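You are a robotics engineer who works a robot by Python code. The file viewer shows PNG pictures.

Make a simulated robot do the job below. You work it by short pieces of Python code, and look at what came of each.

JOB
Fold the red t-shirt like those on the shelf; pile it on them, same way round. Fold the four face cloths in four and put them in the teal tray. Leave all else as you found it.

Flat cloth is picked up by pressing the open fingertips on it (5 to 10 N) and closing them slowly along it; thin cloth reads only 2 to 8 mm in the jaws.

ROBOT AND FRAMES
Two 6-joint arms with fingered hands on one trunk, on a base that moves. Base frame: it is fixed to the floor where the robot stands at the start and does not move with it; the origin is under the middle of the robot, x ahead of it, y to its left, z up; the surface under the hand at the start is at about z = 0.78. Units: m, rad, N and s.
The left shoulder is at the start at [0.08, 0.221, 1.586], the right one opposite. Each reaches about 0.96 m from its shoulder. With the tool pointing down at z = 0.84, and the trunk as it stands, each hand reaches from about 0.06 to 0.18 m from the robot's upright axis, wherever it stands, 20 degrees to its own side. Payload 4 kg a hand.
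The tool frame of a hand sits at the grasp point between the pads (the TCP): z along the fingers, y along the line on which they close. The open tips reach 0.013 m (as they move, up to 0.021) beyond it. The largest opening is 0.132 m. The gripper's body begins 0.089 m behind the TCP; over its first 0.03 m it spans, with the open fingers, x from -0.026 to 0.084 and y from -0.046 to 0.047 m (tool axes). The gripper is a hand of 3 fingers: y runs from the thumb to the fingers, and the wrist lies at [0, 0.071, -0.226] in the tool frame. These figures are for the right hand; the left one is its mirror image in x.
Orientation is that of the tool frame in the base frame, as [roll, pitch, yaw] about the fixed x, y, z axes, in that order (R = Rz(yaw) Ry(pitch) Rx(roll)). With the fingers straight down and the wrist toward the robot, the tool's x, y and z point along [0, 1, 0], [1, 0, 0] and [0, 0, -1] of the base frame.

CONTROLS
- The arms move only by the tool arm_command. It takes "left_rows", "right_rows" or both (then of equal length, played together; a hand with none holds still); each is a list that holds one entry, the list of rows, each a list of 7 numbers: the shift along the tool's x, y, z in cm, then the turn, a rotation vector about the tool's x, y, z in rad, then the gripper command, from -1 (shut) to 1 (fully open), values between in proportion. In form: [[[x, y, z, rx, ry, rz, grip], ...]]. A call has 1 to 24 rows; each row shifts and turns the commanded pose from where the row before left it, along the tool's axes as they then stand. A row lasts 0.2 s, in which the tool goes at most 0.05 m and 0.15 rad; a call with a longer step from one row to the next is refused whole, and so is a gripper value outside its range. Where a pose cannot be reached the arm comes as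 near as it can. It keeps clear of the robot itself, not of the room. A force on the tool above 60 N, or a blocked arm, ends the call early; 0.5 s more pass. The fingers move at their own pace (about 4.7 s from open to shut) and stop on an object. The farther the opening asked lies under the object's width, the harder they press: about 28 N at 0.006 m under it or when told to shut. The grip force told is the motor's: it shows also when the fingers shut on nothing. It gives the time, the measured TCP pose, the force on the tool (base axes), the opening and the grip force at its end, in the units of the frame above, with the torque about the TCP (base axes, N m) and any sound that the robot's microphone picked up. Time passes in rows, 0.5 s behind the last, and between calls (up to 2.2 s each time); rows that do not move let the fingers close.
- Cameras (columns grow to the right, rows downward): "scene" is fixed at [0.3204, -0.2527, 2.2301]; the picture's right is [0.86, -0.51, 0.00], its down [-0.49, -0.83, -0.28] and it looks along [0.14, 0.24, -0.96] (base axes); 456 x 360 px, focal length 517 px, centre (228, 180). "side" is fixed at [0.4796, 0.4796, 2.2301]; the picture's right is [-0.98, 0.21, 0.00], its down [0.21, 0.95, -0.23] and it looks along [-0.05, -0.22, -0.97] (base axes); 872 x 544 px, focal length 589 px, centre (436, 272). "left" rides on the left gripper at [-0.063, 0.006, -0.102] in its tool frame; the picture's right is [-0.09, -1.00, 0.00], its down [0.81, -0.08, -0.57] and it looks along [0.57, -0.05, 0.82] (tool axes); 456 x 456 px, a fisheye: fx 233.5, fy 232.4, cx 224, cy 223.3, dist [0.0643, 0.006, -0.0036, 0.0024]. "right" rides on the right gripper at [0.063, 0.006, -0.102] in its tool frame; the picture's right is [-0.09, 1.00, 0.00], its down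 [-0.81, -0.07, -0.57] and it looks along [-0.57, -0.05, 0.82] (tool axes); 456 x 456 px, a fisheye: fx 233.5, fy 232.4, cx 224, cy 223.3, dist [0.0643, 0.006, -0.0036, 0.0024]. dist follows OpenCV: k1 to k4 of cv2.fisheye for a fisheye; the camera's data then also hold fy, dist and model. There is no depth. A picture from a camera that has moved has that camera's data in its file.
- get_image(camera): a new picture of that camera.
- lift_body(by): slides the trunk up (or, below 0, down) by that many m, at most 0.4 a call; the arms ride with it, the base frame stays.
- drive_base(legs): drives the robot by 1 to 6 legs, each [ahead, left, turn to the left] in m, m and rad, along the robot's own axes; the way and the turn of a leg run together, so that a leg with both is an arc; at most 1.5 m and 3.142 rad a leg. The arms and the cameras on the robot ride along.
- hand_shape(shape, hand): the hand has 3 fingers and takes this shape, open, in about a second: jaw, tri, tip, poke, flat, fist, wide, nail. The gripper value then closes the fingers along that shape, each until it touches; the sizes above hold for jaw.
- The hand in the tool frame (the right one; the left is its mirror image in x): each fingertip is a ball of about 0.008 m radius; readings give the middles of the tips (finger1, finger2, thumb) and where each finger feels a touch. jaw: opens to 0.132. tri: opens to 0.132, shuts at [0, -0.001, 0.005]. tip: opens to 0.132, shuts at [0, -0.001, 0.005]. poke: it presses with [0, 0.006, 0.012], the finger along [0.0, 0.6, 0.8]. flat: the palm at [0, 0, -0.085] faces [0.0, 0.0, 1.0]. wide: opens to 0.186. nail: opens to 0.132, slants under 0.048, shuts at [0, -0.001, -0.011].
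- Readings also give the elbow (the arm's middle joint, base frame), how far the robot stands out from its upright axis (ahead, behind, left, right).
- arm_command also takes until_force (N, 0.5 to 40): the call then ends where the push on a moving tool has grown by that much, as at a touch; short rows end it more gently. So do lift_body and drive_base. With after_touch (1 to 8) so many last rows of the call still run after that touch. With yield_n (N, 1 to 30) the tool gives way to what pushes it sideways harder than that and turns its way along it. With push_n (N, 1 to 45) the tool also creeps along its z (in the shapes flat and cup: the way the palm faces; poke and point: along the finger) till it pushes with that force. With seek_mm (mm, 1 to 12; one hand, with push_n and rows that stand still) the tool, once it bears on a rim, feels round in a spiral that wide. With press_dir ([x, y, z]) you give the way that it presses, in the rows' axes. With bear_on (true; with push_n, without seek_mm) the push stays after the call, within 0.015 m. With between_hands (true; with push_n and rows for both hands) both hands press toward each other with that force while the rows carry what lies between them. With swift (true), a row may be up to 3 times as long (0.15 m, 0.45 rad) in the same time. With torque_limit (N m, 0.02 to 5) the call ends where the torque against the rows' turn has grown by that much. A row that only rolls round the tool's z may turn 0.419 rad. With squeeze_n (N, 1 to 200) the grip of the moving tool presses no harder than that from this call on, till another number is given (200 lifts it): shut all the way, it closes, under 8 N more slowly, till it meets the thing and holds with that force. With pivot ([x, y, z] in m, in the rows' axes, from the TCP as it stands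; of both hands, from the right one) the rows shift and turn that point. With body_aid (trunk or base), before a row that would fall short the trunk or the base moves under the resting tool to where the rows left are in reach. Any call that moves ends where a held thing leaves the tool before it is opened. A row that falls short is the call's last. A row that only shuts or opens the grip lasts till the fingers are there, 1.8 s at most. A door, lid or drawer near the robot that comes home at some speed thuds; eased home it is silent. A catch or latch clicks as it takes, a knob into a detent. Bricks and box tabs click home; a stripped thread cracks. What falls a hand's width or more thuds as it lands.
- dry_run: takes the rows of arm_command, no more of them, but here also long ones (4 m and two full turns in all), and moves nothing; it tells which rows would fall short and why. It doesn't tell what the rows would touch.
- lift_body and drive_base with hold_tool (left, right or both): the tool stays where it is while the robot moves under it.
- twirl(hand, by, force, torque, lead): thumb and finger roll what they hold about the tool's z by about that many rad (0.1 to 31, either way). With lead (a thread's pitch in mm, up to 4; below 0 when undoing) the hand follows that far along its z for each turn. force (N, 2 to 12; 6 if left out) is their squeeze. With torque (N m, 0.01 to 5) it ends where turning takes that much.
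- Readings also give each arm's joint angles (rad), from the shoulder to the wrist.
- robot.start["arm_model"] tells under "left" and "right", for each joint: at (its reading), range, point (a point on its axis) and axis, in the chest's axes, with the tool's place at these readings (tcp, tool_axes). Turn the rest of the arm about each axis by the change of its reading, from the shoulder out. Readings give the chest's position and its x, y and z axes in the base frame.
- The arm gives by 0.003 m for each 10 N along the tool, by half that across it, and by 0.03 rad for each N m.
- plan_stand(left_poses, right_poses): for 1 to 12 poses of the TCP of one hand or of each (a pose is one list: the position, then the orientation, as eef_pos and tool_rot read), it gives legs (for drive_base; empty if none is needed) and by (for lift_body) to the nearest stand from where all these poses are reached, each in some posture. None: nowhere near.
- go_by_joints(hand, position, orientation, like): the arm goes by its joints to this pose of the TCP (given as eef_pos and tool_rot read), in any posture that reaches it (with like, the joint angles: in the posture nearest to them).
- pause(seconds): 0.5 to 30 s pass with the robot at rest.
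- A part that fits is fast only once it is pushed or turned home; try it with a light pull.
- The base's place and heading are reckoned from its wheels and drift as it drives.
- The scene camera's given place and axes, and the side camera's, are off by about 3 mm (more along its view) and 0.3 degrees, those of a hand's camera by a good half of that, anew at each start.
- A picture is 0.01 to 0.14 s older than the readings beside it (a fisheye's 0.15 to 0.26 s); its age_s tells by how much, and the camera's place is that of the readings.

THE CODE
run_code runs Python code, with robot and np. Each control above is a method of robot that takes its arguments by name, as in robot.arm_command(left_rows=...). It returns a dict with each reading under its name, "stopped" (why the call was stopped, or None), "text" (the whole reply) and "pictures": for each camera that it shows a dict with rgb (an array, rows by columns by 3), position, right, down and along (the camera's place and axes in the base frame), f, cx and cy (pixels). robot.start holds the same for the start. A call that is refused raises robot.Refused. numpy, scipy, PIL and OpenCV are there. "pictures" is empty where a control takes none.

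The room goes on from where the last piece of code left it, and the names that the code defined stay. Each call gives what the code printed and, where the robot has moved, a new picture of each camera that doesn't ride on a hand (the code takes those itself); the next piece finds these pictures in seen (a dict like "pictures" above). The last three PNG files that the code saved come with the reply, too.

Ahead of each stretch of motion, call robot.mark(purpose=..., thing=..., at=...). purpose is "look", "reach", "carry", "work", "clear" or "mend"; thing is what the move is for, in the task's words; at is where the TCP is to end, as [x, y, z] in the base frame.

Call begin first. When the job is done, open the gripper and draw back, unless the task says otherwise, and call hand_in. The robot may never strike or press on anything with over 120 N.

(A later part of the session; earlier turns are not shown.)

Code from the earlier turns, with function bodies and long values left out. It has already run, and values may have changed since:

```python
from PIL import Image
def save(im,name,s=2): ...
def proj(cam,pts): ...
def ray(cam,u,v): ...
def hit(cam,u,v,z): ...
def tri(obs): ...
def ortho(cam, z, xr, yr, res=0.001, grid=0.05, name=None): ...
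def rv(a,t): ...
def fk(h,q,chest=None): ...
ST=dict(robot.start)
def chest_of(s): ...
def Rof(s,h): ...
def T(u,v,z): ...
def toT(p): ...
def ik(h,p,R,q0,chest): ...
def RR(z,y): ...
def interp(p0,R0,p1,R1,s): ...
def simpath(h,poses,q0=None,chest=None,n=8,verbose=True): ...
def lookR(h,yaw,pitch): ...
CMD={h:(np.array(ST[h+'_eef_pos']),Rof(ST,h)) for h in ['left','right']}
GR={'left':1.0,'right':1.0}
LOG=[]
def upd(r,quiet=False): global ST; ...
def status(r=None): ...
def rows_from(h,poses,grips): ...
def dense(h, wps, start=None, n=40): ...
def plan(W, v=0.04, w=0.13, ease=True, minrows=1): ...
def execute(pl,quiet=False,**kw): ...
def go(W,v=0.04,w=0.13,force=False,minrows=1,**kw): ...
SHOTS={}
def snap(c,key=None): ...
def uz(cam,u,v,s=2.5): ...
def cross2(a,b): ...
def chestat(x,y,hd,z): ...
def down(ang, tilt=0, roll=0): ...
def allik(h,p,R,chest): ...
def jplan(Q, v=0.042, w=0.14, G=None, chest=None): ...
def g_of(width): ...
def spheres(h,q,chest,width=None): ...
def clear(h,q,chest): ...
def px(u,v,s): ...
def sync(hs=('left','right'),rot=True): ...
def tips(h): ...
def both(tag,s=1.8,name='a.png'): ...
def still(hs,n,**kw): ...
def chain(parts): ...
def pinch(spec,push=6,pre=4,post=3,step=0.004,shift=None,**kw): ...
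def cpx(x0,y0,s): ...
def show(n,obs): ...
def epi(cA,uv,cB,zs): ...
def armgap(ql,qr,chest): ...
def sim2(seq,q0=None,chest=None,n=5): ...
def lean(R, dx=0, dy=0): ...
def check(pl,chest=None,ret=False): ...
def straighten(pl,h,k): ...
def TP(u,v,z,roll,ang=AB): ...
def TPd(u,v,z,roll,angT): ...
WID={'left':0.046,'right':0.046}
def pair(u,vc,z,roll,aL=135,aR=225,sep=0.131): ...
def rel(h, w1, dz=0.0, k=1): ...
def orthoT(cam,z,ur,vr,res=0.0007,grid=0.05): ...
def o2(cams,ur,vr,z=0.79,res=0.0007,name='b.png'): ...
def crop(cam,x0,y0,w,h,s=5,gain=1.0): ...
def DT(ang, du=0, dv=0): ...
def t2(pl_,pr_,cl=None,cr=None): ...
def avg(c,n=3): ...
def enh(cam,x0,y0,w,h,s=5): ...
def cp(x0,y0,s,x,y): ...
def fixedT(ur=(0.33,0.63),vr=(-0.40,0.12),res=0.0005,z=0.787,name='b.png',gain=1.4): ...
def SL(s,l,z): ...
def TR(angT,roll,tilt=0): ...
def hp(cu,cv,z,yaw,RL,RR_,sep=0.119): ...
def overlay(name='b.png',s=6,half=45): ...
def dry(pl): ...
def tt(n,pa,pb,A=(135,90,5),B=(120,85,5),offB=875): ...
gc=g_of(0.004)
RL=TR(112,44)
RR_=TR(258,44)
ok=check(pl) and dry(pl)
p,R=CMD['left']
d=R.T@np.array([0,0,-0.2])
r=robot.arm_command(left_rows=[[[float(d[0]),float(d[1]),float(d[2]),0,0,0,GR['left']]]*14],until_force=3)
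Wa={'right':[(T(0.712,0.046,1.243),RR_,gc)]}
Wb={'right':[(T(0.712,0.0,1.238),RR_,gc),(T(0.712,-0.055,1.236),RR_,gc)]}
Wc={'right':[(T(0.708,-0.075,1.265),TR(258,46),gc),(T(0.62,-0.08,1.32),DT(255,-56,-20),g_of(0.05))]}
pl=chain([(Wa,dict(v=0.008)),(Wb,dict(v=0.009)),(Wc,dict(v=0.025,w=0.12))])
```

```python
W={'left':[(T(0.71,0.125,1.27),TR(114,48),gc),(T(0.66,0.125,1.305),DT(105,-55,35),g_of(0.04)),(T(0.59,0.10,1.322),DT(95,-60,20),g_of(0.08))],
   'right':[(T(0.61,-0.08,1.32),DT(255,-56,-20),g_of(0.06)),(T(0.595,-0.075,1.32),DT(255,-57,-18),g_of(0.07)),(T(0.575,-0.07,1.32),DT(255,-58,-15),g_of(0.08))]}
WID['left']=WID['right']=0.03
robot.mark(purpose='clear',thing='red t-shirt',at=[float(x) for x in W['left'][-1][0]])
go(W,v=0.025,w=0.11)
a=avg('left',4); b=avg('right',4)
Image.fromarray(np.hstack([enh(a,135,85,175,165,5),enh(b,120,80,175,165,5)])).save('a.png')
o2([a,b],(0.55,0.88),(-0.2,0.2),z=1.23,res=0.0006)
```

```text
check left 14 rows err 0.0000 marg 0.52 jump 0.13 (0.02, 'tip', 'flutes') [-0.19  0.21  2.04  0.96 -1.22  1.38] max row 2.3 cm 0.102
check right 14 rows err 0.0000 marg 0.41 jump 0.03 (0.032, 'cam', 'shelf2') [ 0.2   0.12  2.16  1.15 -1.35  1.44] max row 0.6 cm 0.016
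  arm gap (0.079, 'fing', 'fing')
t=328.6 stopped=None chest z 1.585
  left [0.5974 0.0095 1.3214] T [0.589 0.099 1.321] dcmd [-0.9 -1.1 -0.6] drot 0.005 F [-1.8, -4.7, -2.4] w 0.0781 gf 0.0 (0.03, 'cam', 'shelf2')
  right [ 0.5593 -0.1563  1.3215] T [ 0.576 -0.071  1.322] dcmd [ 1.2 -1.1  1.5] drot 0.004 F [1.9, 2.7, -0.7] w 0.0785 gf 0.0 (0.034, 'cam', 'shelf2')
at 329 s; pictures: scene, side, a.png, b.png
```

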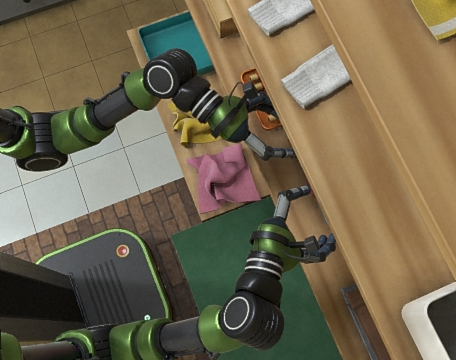

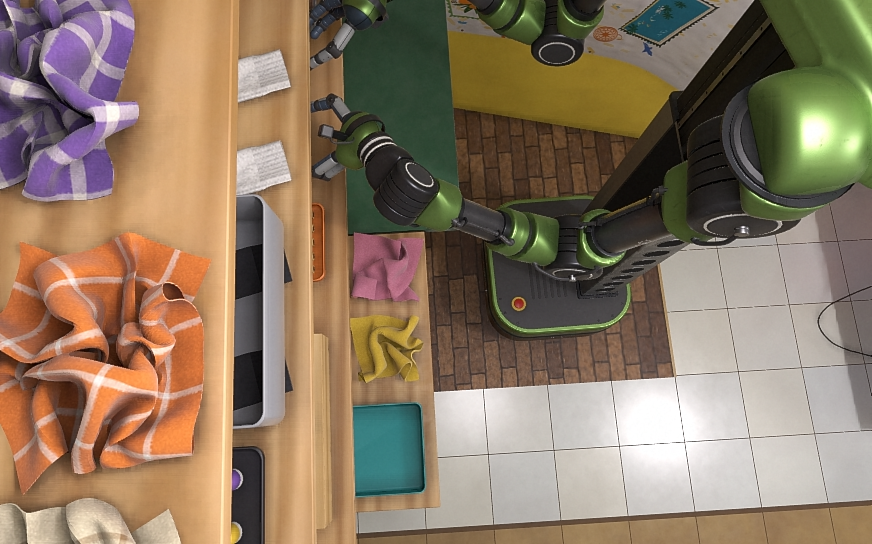

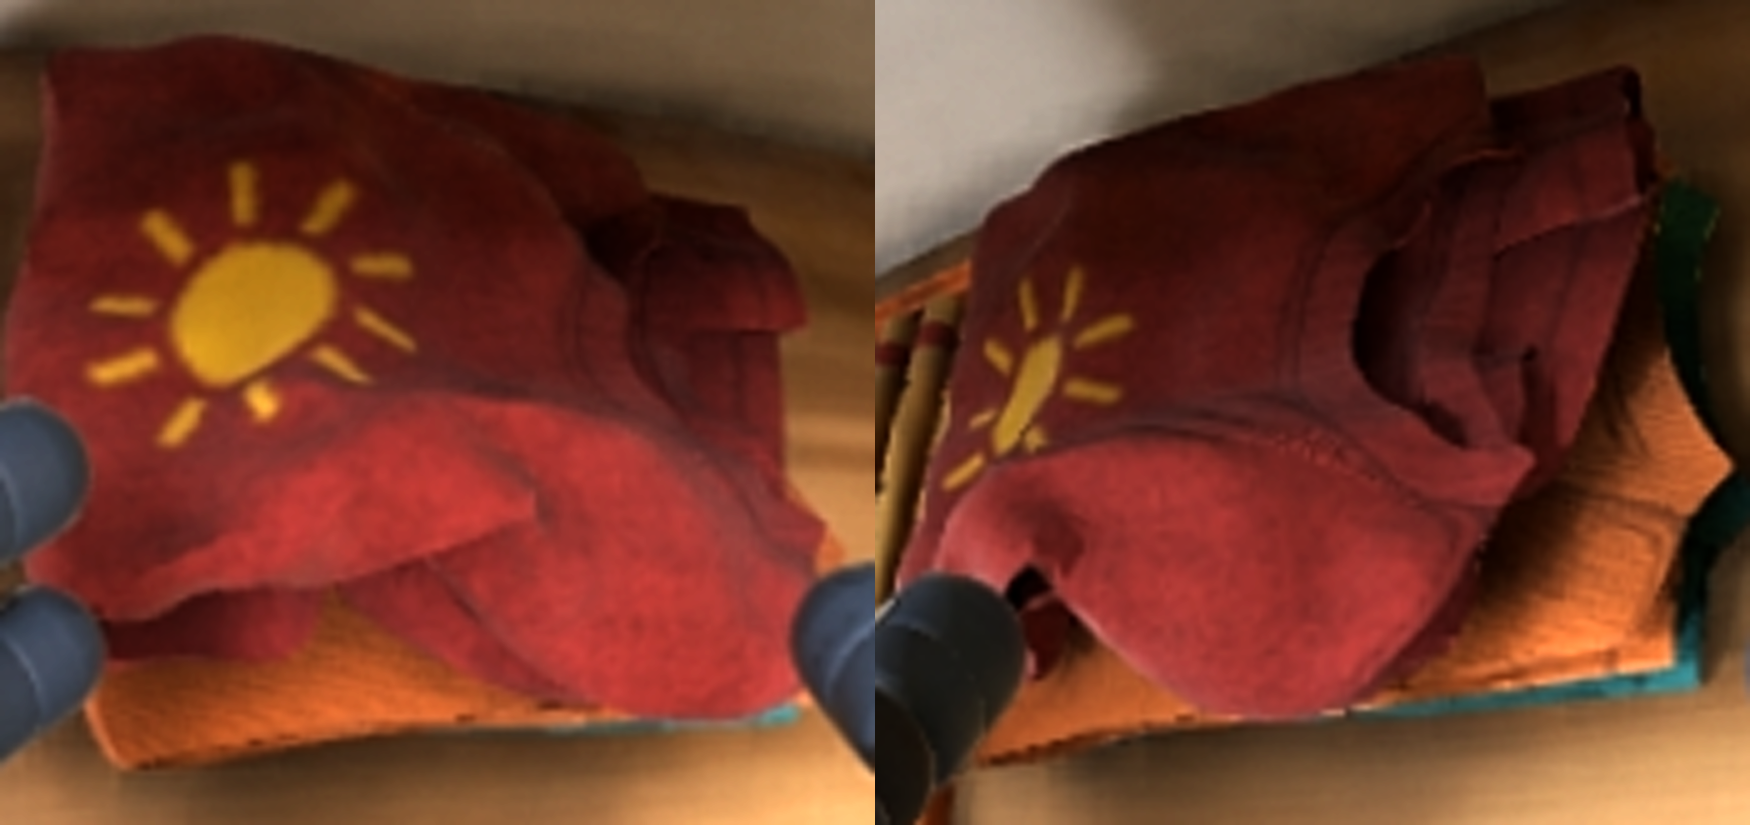

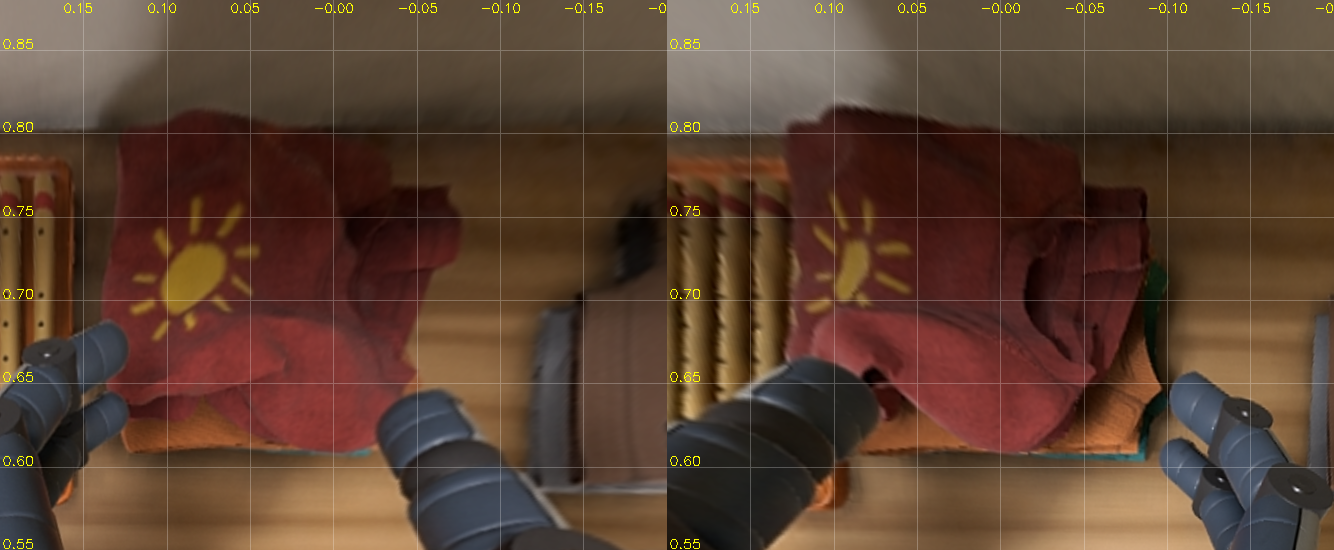

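```python
RL=TR(116,44); RR_=TR(232,35); g=g_of(0.04)
WID['left']=0.01;WID['right']=0.04
Wa={'left':[(T(0.635,0.118,1.292),TR(118,52),g_of(0.03)),(T(0.662,0.110,1.262),RL,gc)],'right':[(T(0.615,-0.05,1.29),TR(240,48),g),(T(0.638,-0.036,1.26),RR_,g)]}
Wb={'left':[(T(0.662,0.110,1.232),RL,gc)],'right':[(T(0.641,-0.033,1.237),RR_,g)]}
pl=chain([(Wa,dict(v=0.02,w=0.1,minrows=13)),(Wb,dict(v=0.006))])
ok=check(pl) and dry(pl); print(ok)
if ok:
    robot.mark(purpose='work',thing='red t-shirt',at=[float(x) for x in T(0.655,-0.057,1.225)])
    execute(pl)
    for h in ['left','right']: print(h,np.round([toT(p) for p in tips(h)],3))
    cl,cr=both('h41')
```

```text
check left 22 rows err 0.0000 marg 0.54 jump 0.07 (0.023, 'tip', 'flutes') [-0.05  0.49  1.41  1.3  -1.15  1.98] max row 1.5 cm 0.095
check right 22 rows err 0.0000 marg 0.42 jump 0.13 (0.018, 'wrist', 'shelf2') [ 0.13  0.38  1.68  1.05 -1.24  2.23] max row 1.4 cm 0.095
  arm gap (0.08, 'tip', 'tip')
dry: ['every row is in reach']
True
t=333.4 stopped=None chest z 1.585
  left [0.6706 0.0099 1.2326] T [0.662 0.11  1.233] dcmd [-0.4  0.1  0.6] drot 0.002 F [-2.4, -2.5, 0.9] w 0.0043 gf 0.1 (0.024, 'tip', 'flutes')
  right [ 0.6298 -0.1291  1.2388] T [ 0.642 -0.033  1.239] dcmd [ 0.9 -0.6  1.8] drot 0.003 F [1.6, 0.8, 1.6] w 0.0403 gf 0.0 (0.034, 'tip', 'pile')
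left [[0.67  0.118 1.223]
 [0.65  0.108 1.223]
 [0.666 0.101 1.238]]
right [[ 0.64  -0.056  1.218]
 [ 0.62  -0.042  1.218]
 [ 0.659 -0.013  1.252]]
at 333 s; pictures: scene, side, a.png
```

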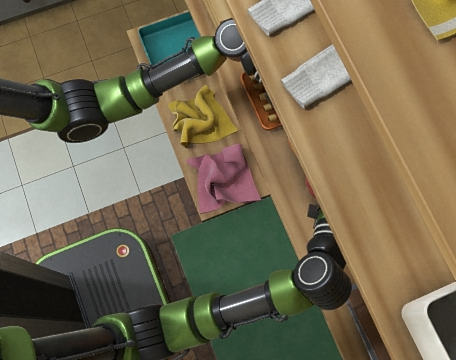

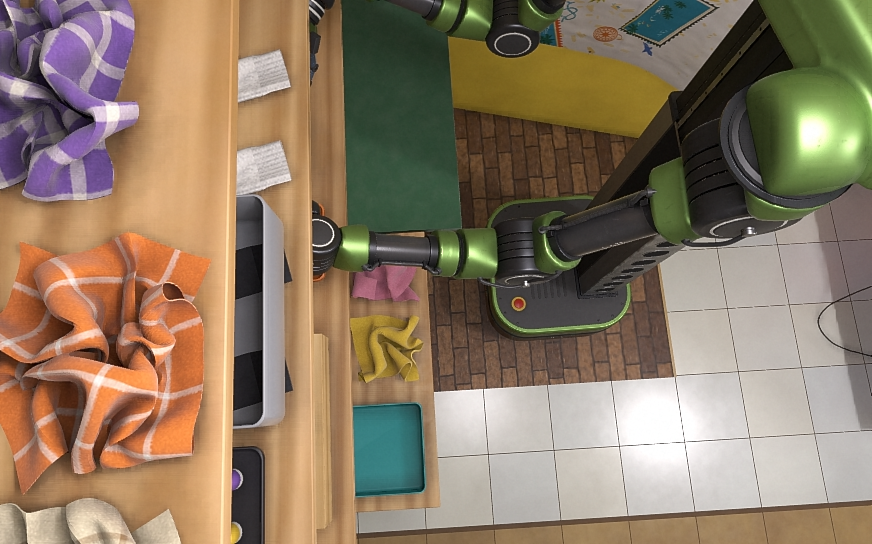

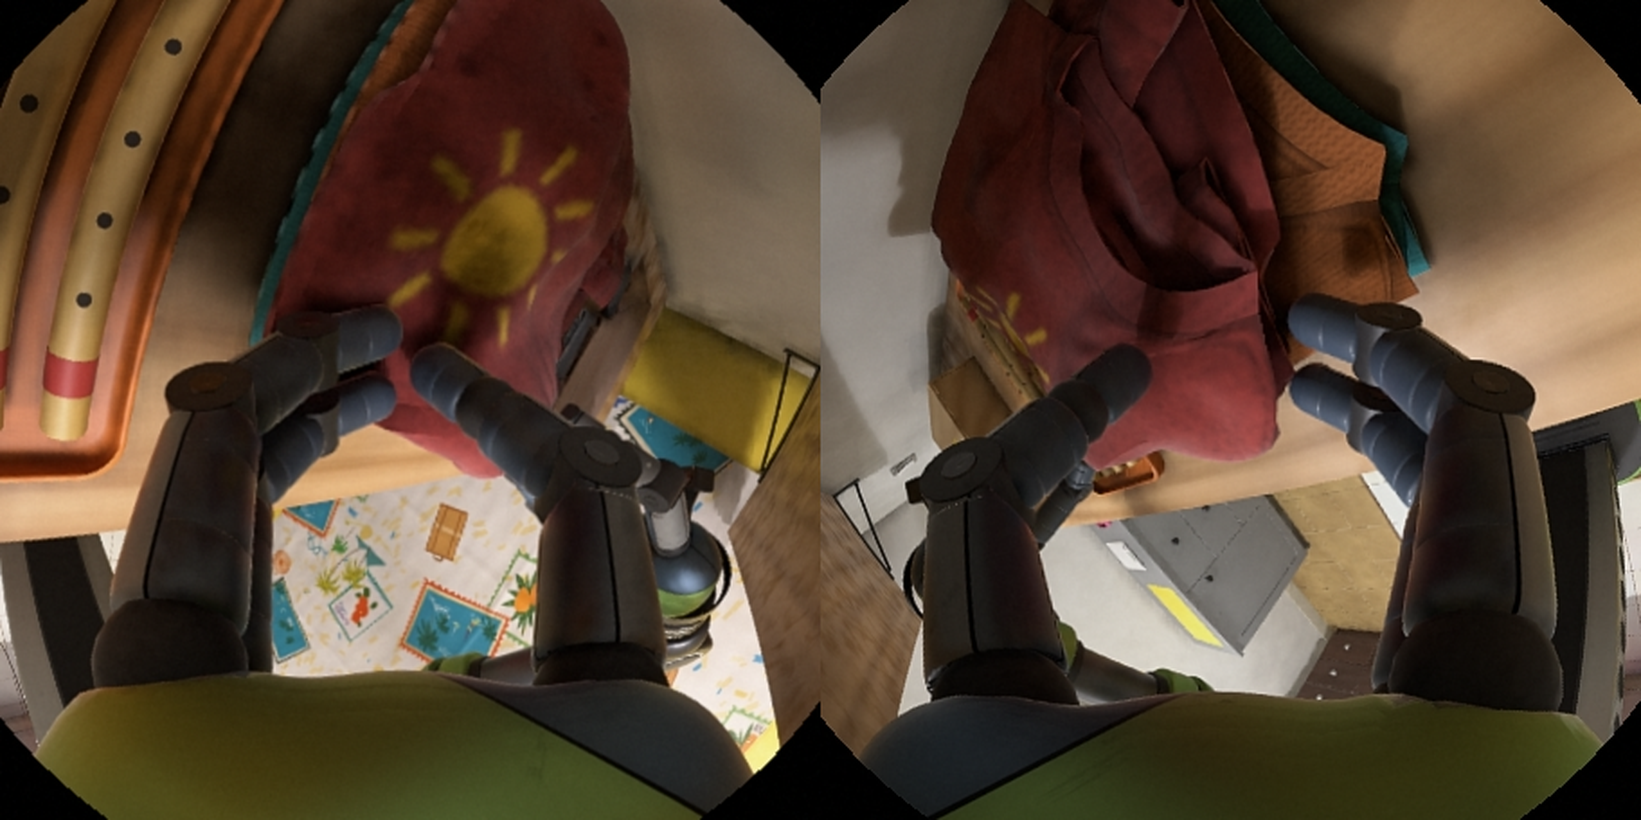

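```python
Wa={'right':[(T(0.647,-0.027,1.2215),RR_,-1)],'left':[(T(0.662,0.110,1.229),RL,gc)]}
pl=chain([(Wa,dict(minrows=10)),(Wa,dict(minrows=3))]); WID['right']=0.012
execute(pl); print(ST['right_fingertips']); cl,cr=both('h42')
```

```text
t=337.5 stopped=None chest z 1.585
  left [0.6705 0.0098 1.2308] T [0.661 0.11  1.231] dcmd [-0.5  0.   1.8] drot 0.002 F [-2.5, -2.6, 2.8] w 0.004 gf 0.0 (0.022, 'tip', 'flutes')
  right [ 0.6359 -0.1244  1.2232] T [ 0.647 -0.028  1.223] dcmd [ 0.2 -1.   1.7] drot 0.003 F [1.0, 0.2, 1.9] w 0.0086 gf 27.7 (0.027, 'tip', 'pile')
[[0.0123, 0.0058, 0.0035], [-0.0116, 0.008, 0.0029], [-0.0001, -0.0029, -0.001]]
at 338 s; pictures: scene, side, a.png
```

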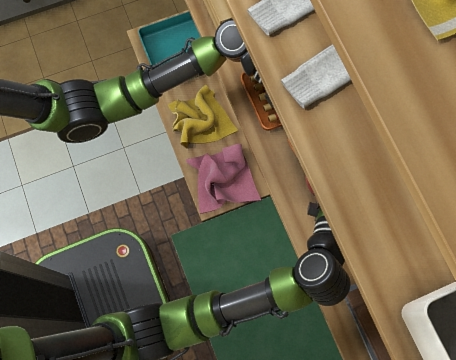

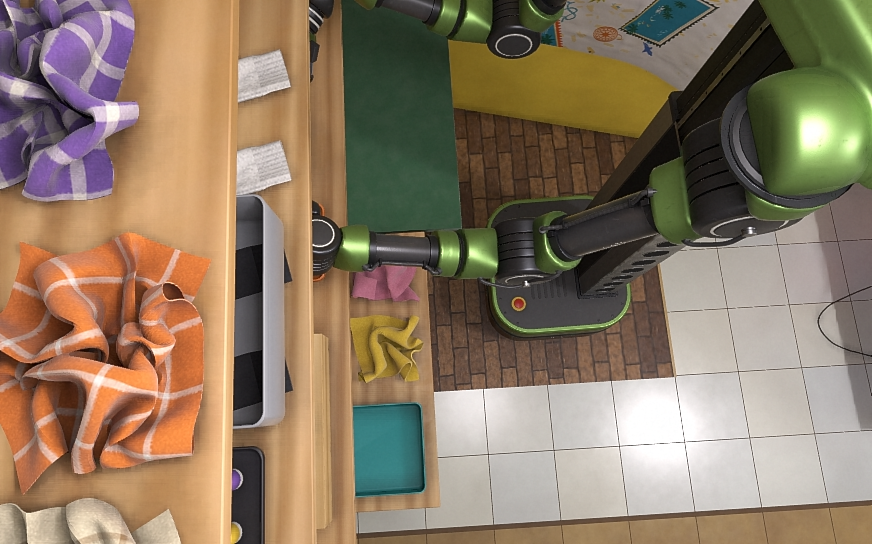

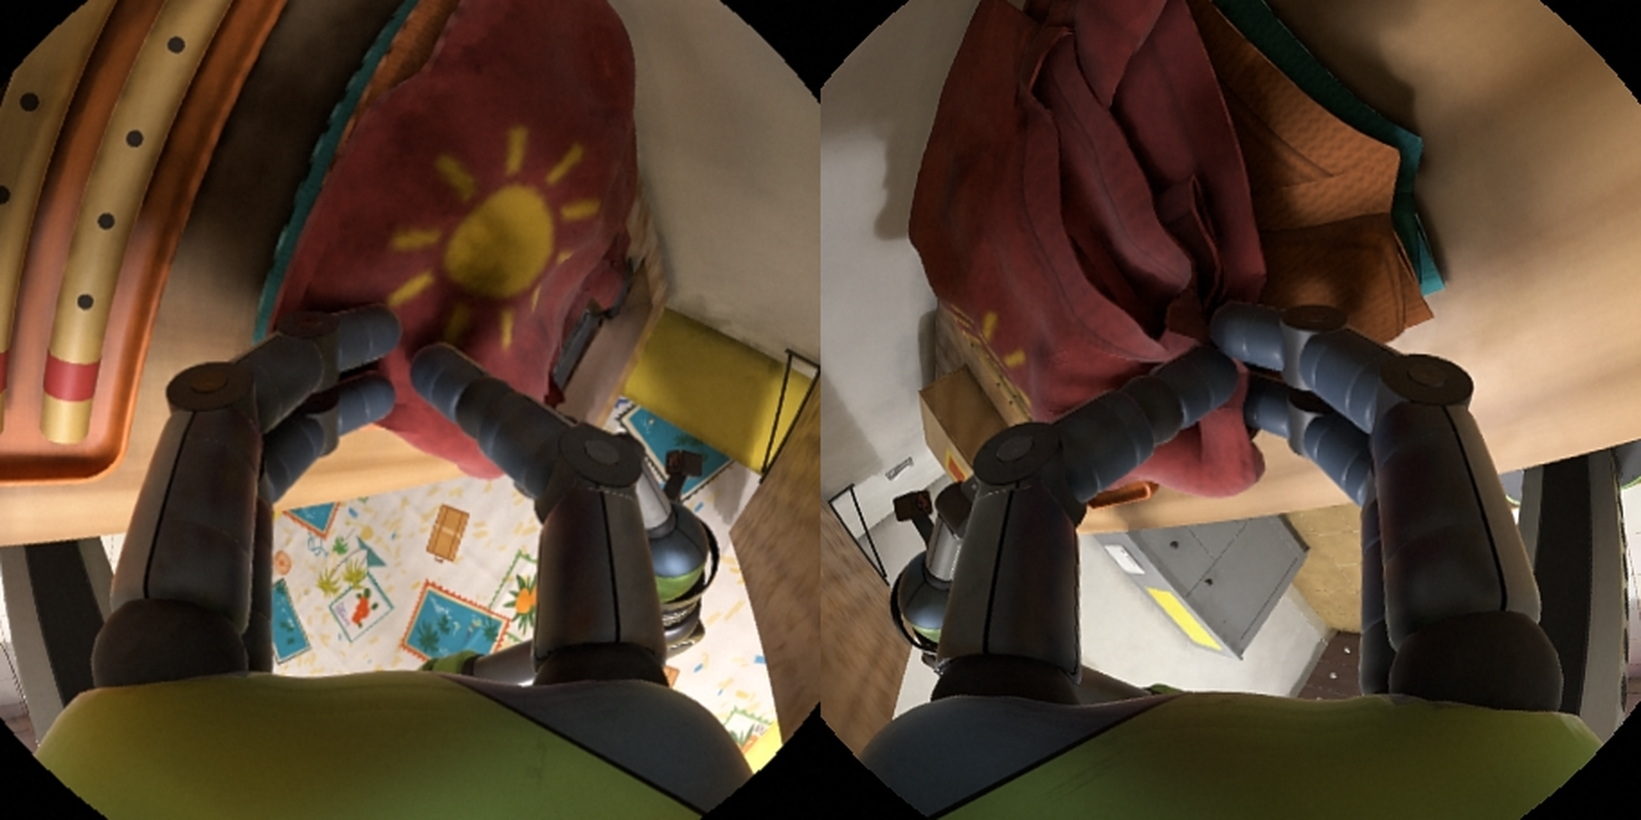

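```python
Wa={'right':[(T(0.652,-0.060,1.226),TR(236,35),-1)]}
pl=plan(Wa,v=0.004,ease=False)
r=execute(pl,until_force=3); print(r['stopped'])
if r['stopped']: sync(['right'],rot=False)
cl,cr=both('h43')
```

```text
t=339.8 stopped=None chest z 1.585
  left [0.6706 0.0099 1.2302] T [0.662 0.11  1.23 ] dcmd [-0.4  0.1  1.2] drot 0.002 F [-3.1, -3.1, 4.2] w 0.004 gf 0.1 (0.022, 'tip', 'flutes')
  right [ 0.636  -0.1569  1.2272] T [ 0.652 -0.06   1.227] dcmd [ 0.3 -0.1  1.2] drot 0.007 F [1.5, 1.8, 1.4] w 0.0083 gf 27.8 (0.03, 'tip', 'pile')
None
at 340 s; pictures: scene, side, a.png
```

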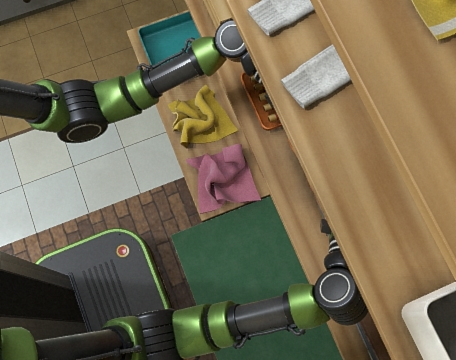

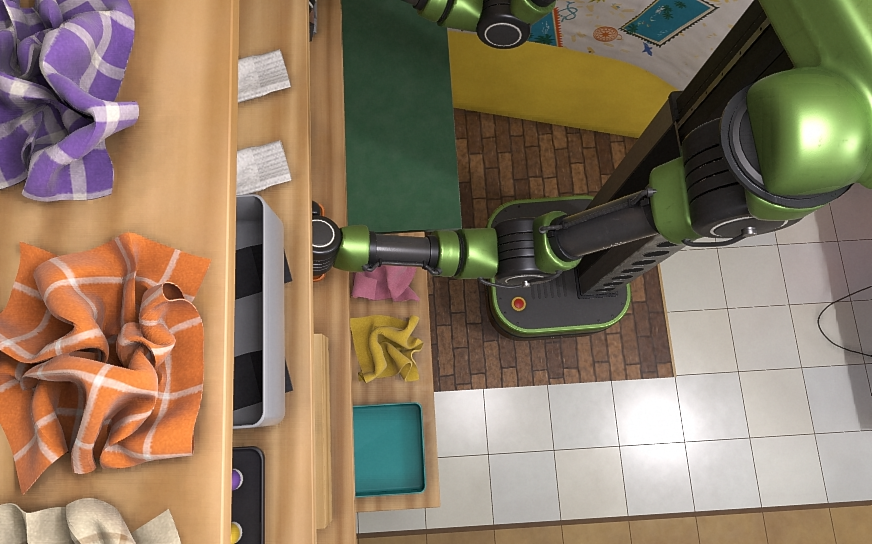

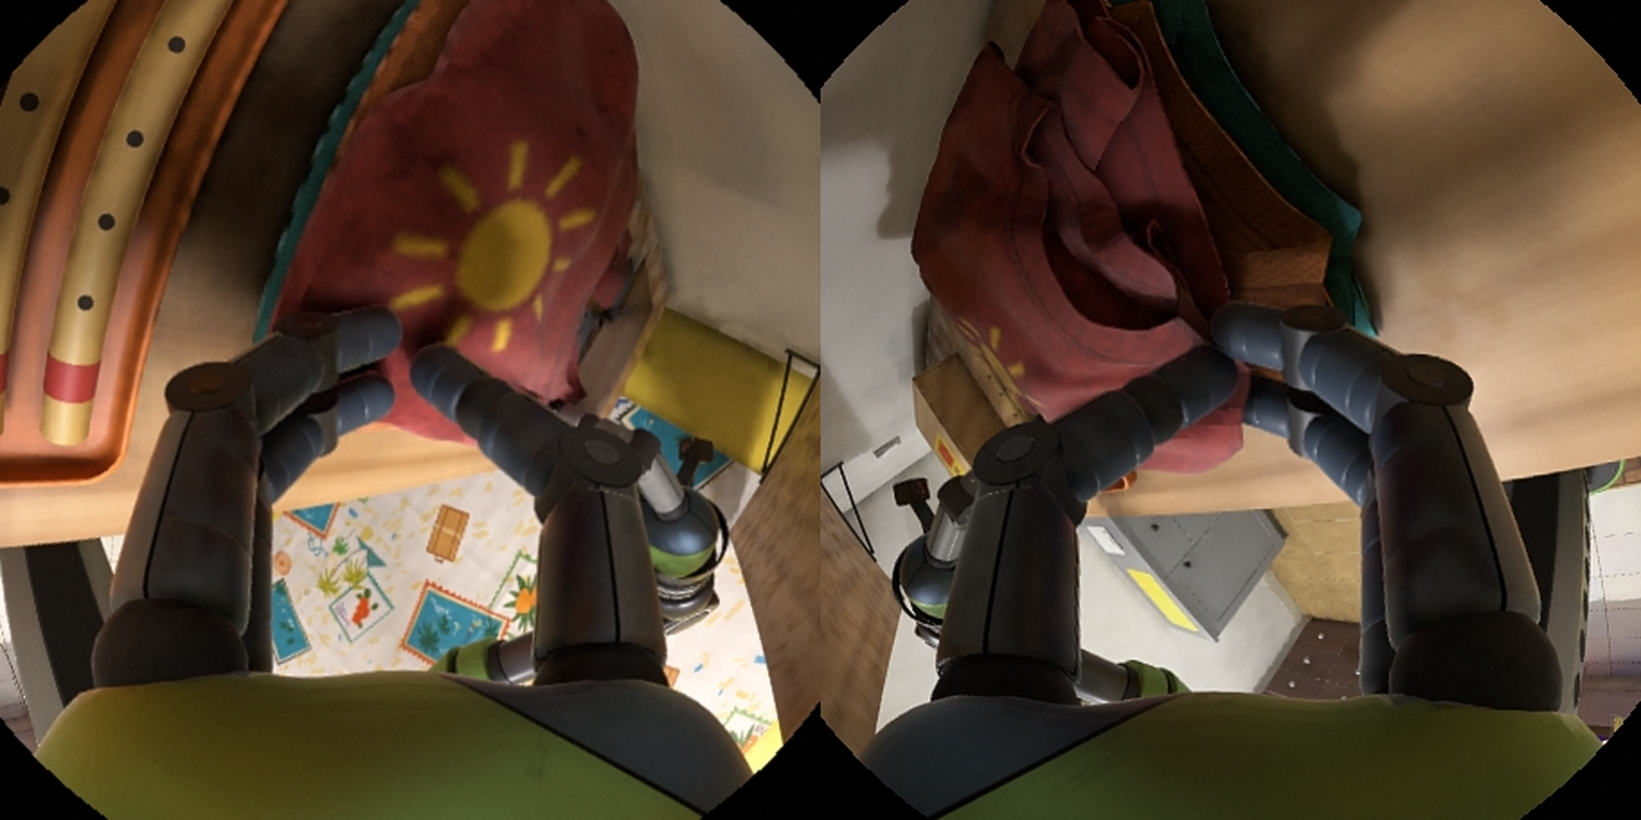

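```python
RR2=TR(236,35); g=g_of(0.034); WID['right']=0.035
Wa={'right':[(T(0.648,-0.066,1.234),RR2,g)],'left':[(T(0.662,0.110,1.229),RL,gc)]}
Wb={'right':[(T(0.628,-0.095,1.238),RR2,g)],'left':[(T(0.662,0.110,1.232),RL,gc)]}
Wc={'left':[(T(0.655,0.118,1.27),TR(116,48),gc),(T(0.625,0.112,1.305),DT(103,-56,30),g_of(0.04)),(T(0.585,0.10,1.322),DT(95,-60,20),g_of(0.08))],
    'right':[(T(0.615,-0.10,1.275),TR(240,44),g),(T(0.595,-0.085,1.305),DT(250,-54,-20),g_of(0.06)),(T(0.575,-0.07,1.32),DT(255,-58,-15),g_of(0.08))]}
pl=chain([(Wa,dict(minrows=7)),(Wb,dict(v=0.012)),(Wc,dict(v=0.025,w=0.11,minrows=10))])
if check(pl):
    robot.mark(purpose='clear',thing='red t-shirt',at=[float(x) for x in Wc['left'][-1][0]])
    execute(pl)
    a=avg('left',4); b=avg('right',4)
    Image.fromarray(np.hstack([enh(a,135,85,175,165,5),enh(b,120,80,175,165,5)])).save('a.png')
    o2([a,b],(0.55,0.88),(-0.2,0.2),z=1.23,res=0.0006)
```

```text
check right 24 rows err 0.0000 marg 0.41 jump 0.12 (0.023, 'tip', 'pile') [ 0.2   0.12  2.16  1.15 -1.35  1.44] max row 2.4 cm 0.105
check left 24 rows err 0.0000 marg 0.51 jump 0.13 (0.02, 'tip', 'flutes') [-0.2   0.2   2.06  0.96 -1.22  1.39] max row 2.4 cm 0.106
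  arm gap (0.082, 'fing', 'fing')
t=345.9 stopped=None chest z 1.585
  left [0.5928 0.0107 1.3211] T [0.585 0.099 1.321] dcmd [-0.6 -0.7 -0.9] drot 0.003 F [-2.0, -5.2, -2.4] w 0.0792 gf 0.0 (0.031, 'cam', 'shelf2')
  right [ 0.5584 -0.1553  1.3213] T [ 0.575 -0.07   1.321] dcmd [ 0.3 -0.1  1.3] drot 0.007 F [1.4, 2.7, -0.8] w 0.081 gf 0.2 (0.034, 'cam', 'shelf2')
at 346 s; pictures: scene, side, a.png, b.png
```

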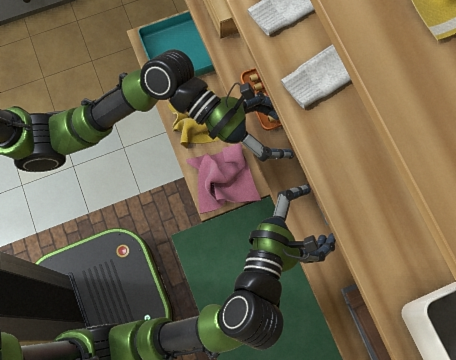

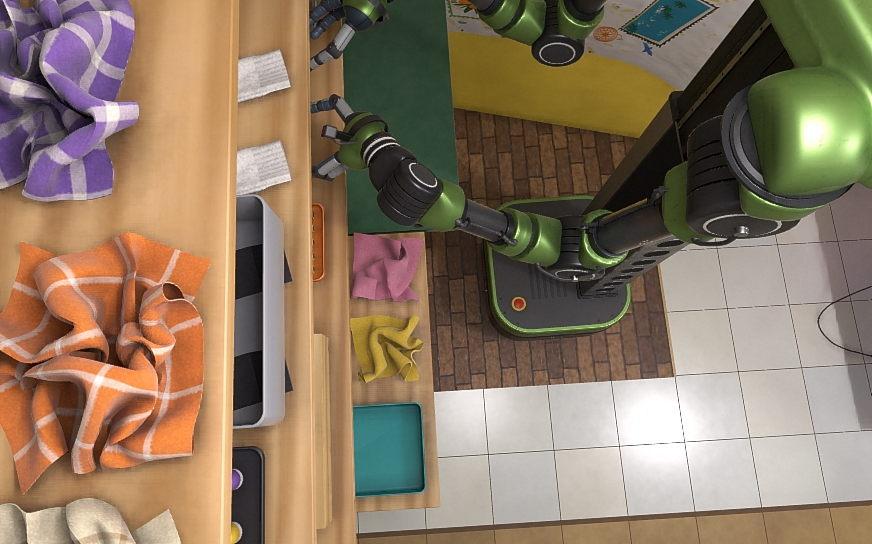

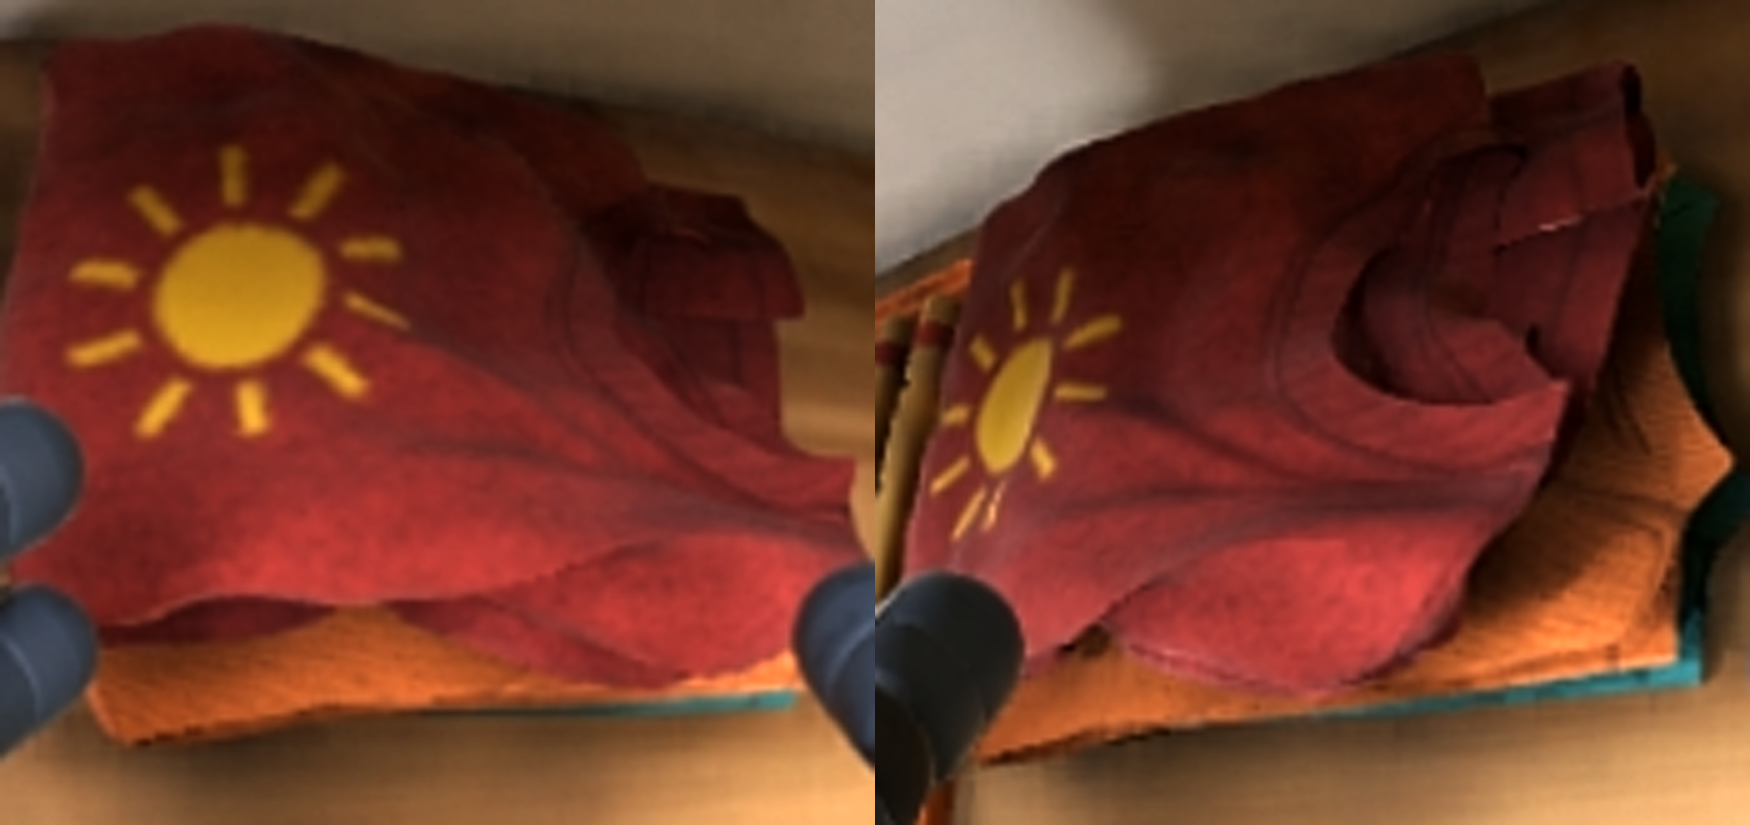

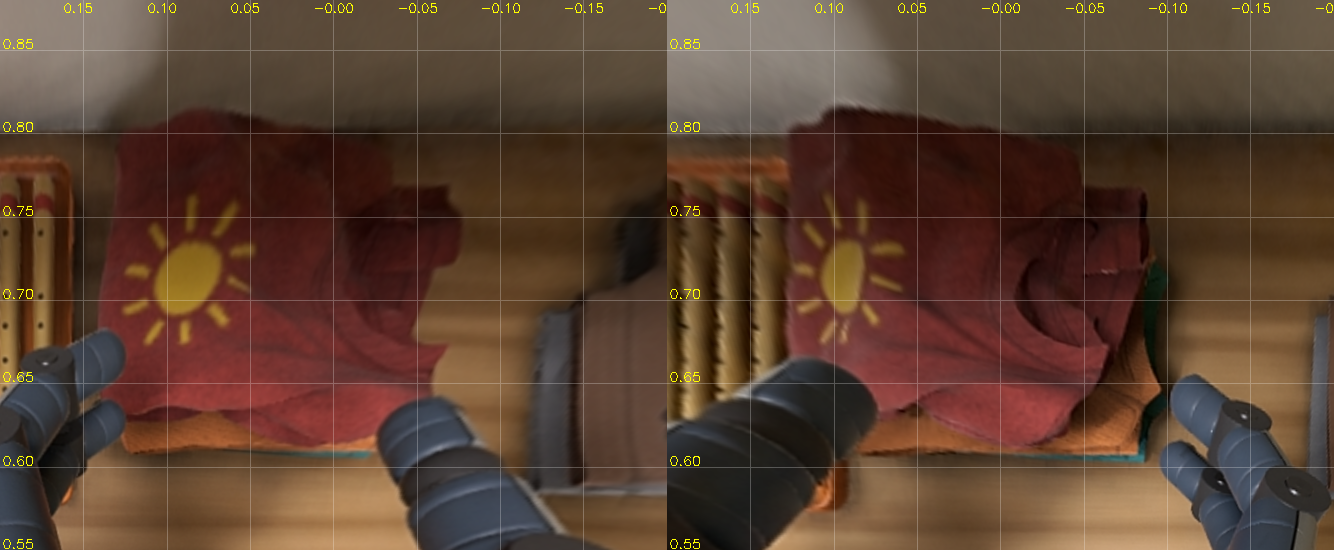

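```python
SHOTS['pileL']=a; SHOTS['pileR']=b
s=avg('side',3); s2=avg('scene',3)
A=orthoT(s,0.785,(0.38,0.62),(0.05,0.53),0.00035); B=orthoT(s2,0.785,(0.38,0.62),(0.05,0.53),0.00035)
Image.fromarray(np.clip(np.vstack([A,B]).astype(float)*1.15,0,255).astype(np.uint8)).save('a.png')
print(np.round(toT(chest_of(ST)[0]),3),ST['robot x, y, heading'])
```

```text
[-0.047  0.09   1.585] [-0.0393, 0.0975, -0.127]
at 346 s; pictures: a.png
```

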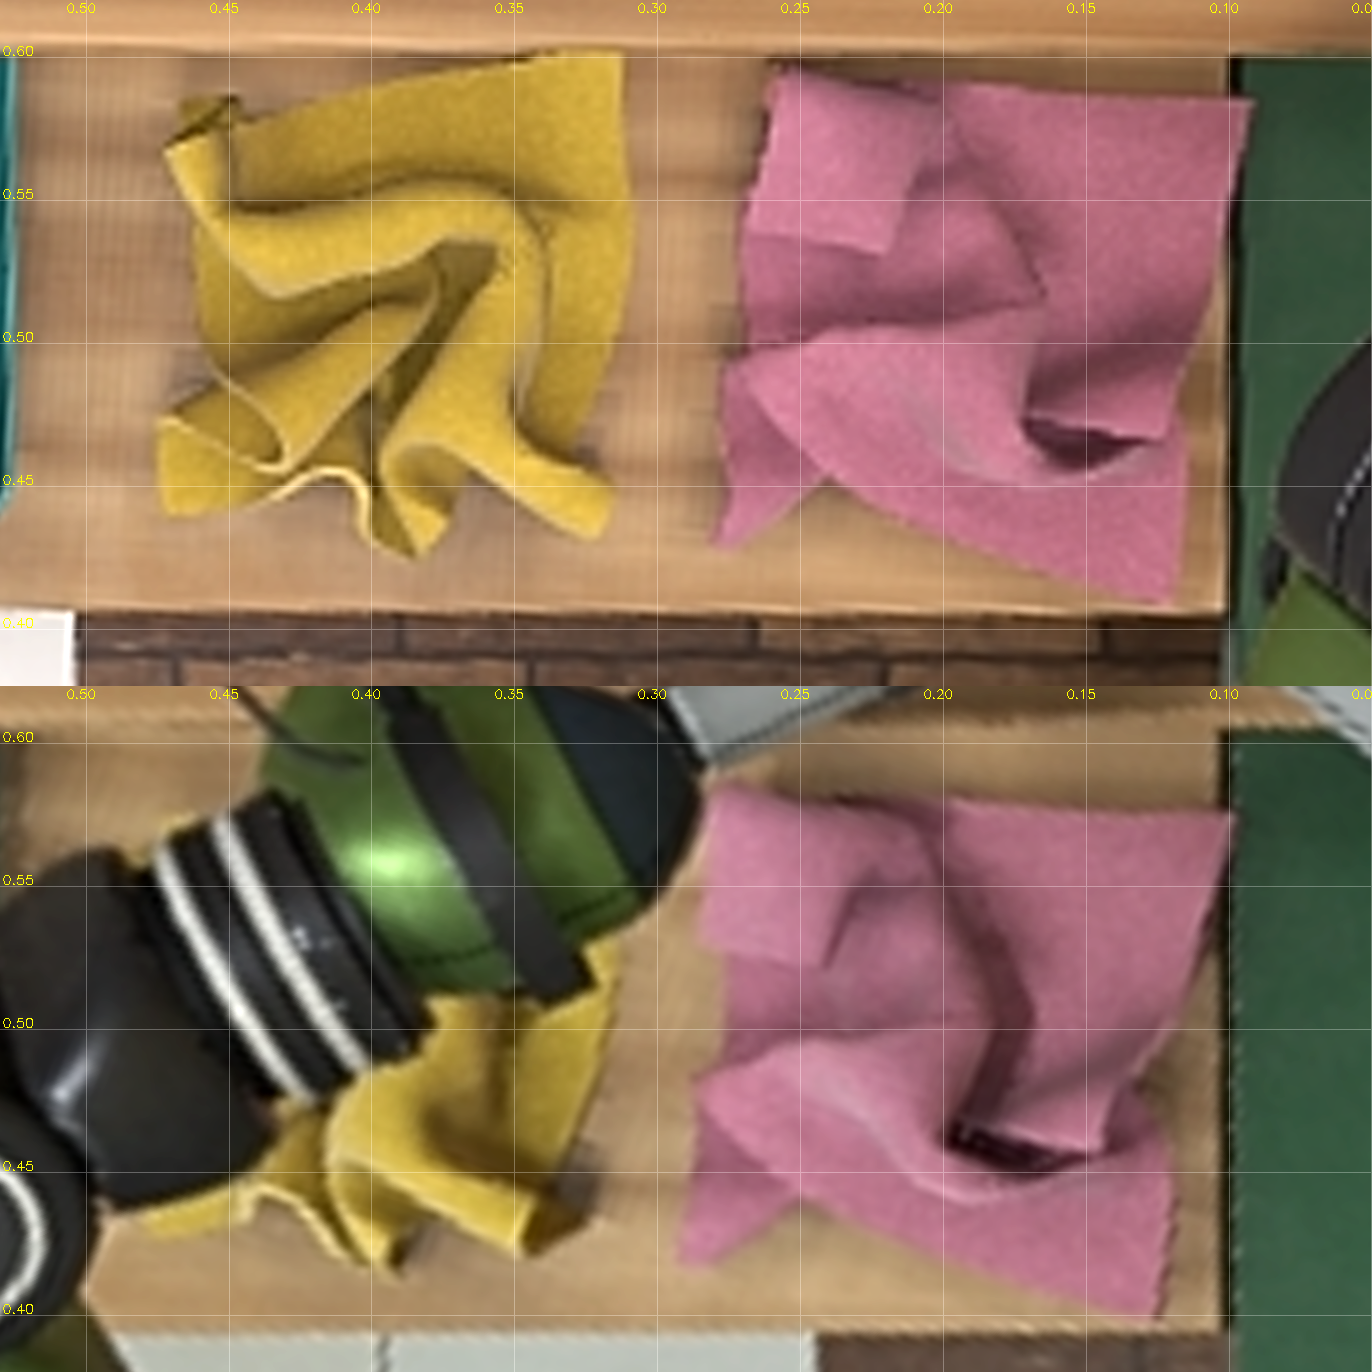

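```python
g=g_of(0.036); WID['left']=WID['right']=0.06
W={'left':[(T(0.47,0.17,1.30),DT(110,-45,18),g_of(0.06)),(T(0.425,0.275,1.135),TR(135,12),g)],
   'right':[(T(0.47,-0.02,1.30),DT(245,-45,-15),g_of(0.06)),(T(0.415,0.115,1.135),TR(232,14),g)]}
pl=plan(W,v=0.04,w=0.12); ok,Q=check(pl,ret=True)
c0,R0=chest_of(ST)
for dz in [0,-0.06,-0.12,-0.18,-0.244]: print(dz,[clear(h,Q[h],(c0+[0,0,dz],R0)) for h in Q])
ch=(c0+[0,0,-0.244],R0)
q=sim2([{'left':(T(0.433,0.278,0.803),TR(138,3)),'right':(T(0.415,0.132,0.803),TR(228,6))}],Q,ch)
ok=ok and dry(pl); print(ok)
```

```text
check left 12 rows err 0.0000 marg 0.18 jump 0.13 (0.037, 'cam', 'shelf2') [ 0.12 -0.09  2.17  0.68 -1.45  2.36] max row 3.8 cm 0.118
check right 12 rows err 0.0000 marg 0.13 jump 0.12 (0.042, 'cam', 'shelf2') [-0.43 -0.05  2.11  0.4  -1.2   2.71] max row 3.3 cm 0.099
  arm gap (0.063, 'fing', 'fing')
0 [(0.077, 'fing', 'shelf1'), (0.092, 'fing', 'shelf1')]
-0.06 [(0.075, 'fing', 'shelf1'), (0.079, 'cam', 'shelf1')]
-0.12 [(0.076, 'cam', 'shelf1'), (0.08, 'cam', 'shelf1')]
-0.18 [(0.104, 'cam', 'shelf1'), (0.107, 'cam', 'shelf1')]
-0.244 [(0.142, 'palm', 'shelf1'), (0.15, 'palm', 'shelf1')]
err 0.0000 marg 0.19 jump 0.06 (0.092, 'palm', 'table2', 'right') (0.043, 'fing', 'fing') [ 0.04 -0.08  1.94  0.52 -1.31  2.36] [-0.52 -0.02  1.86  0.24 -1.07  2.81]
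dry: ['every row is in reach']
True
at 346 s; pictures: scene, side
```

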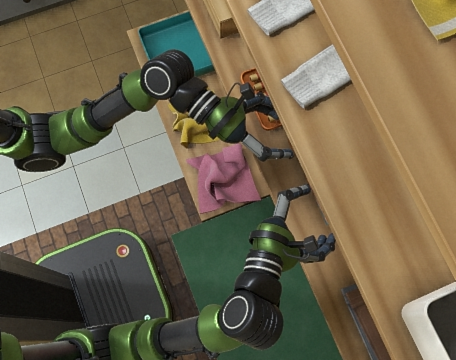

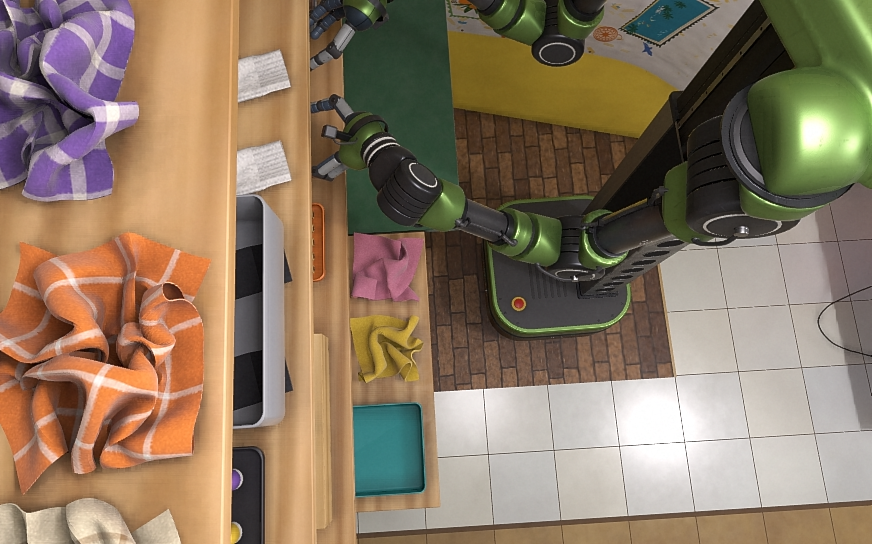

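```python
robot.mark(purpose='reach',thing='pink face cloth',at=[float(x) for x in T(0.433,0.278,0.80)])
execute(pl,quiet=True)
r=robot.lift_body(by=-0.244); upd(r,quiet=True); sync(); status()
WID['left']=WID['right']=0.036
cl,cr=both('p0'); o2([cl,cr],(0.36,0.62),(0.05,0.35),z=0.783,res=0.0004)
```

```text
t=353.1 stopped=None chest z 1.341
  left [0.4607 0.2088 0.8907] T [0.424 0.275 0.891] dcmd [0. 0. 0.] drot 0.000 F [-1.1, -1.0, 0.1] w 0.0356 gf 0.0 (0.145, 'palm', 'shelf1')
  right [0.4275 0.0511 0.8927] T [0.415 0.114 0.893] dcmd [0. 0. 0.] drot 0.000 F [1.1, -0.1, 0.9] w 0.036 gf 0.2 (0.15, 'wrist', 'shelf1')
at 353 s; pictures: scene, side, a.png, b.png
```

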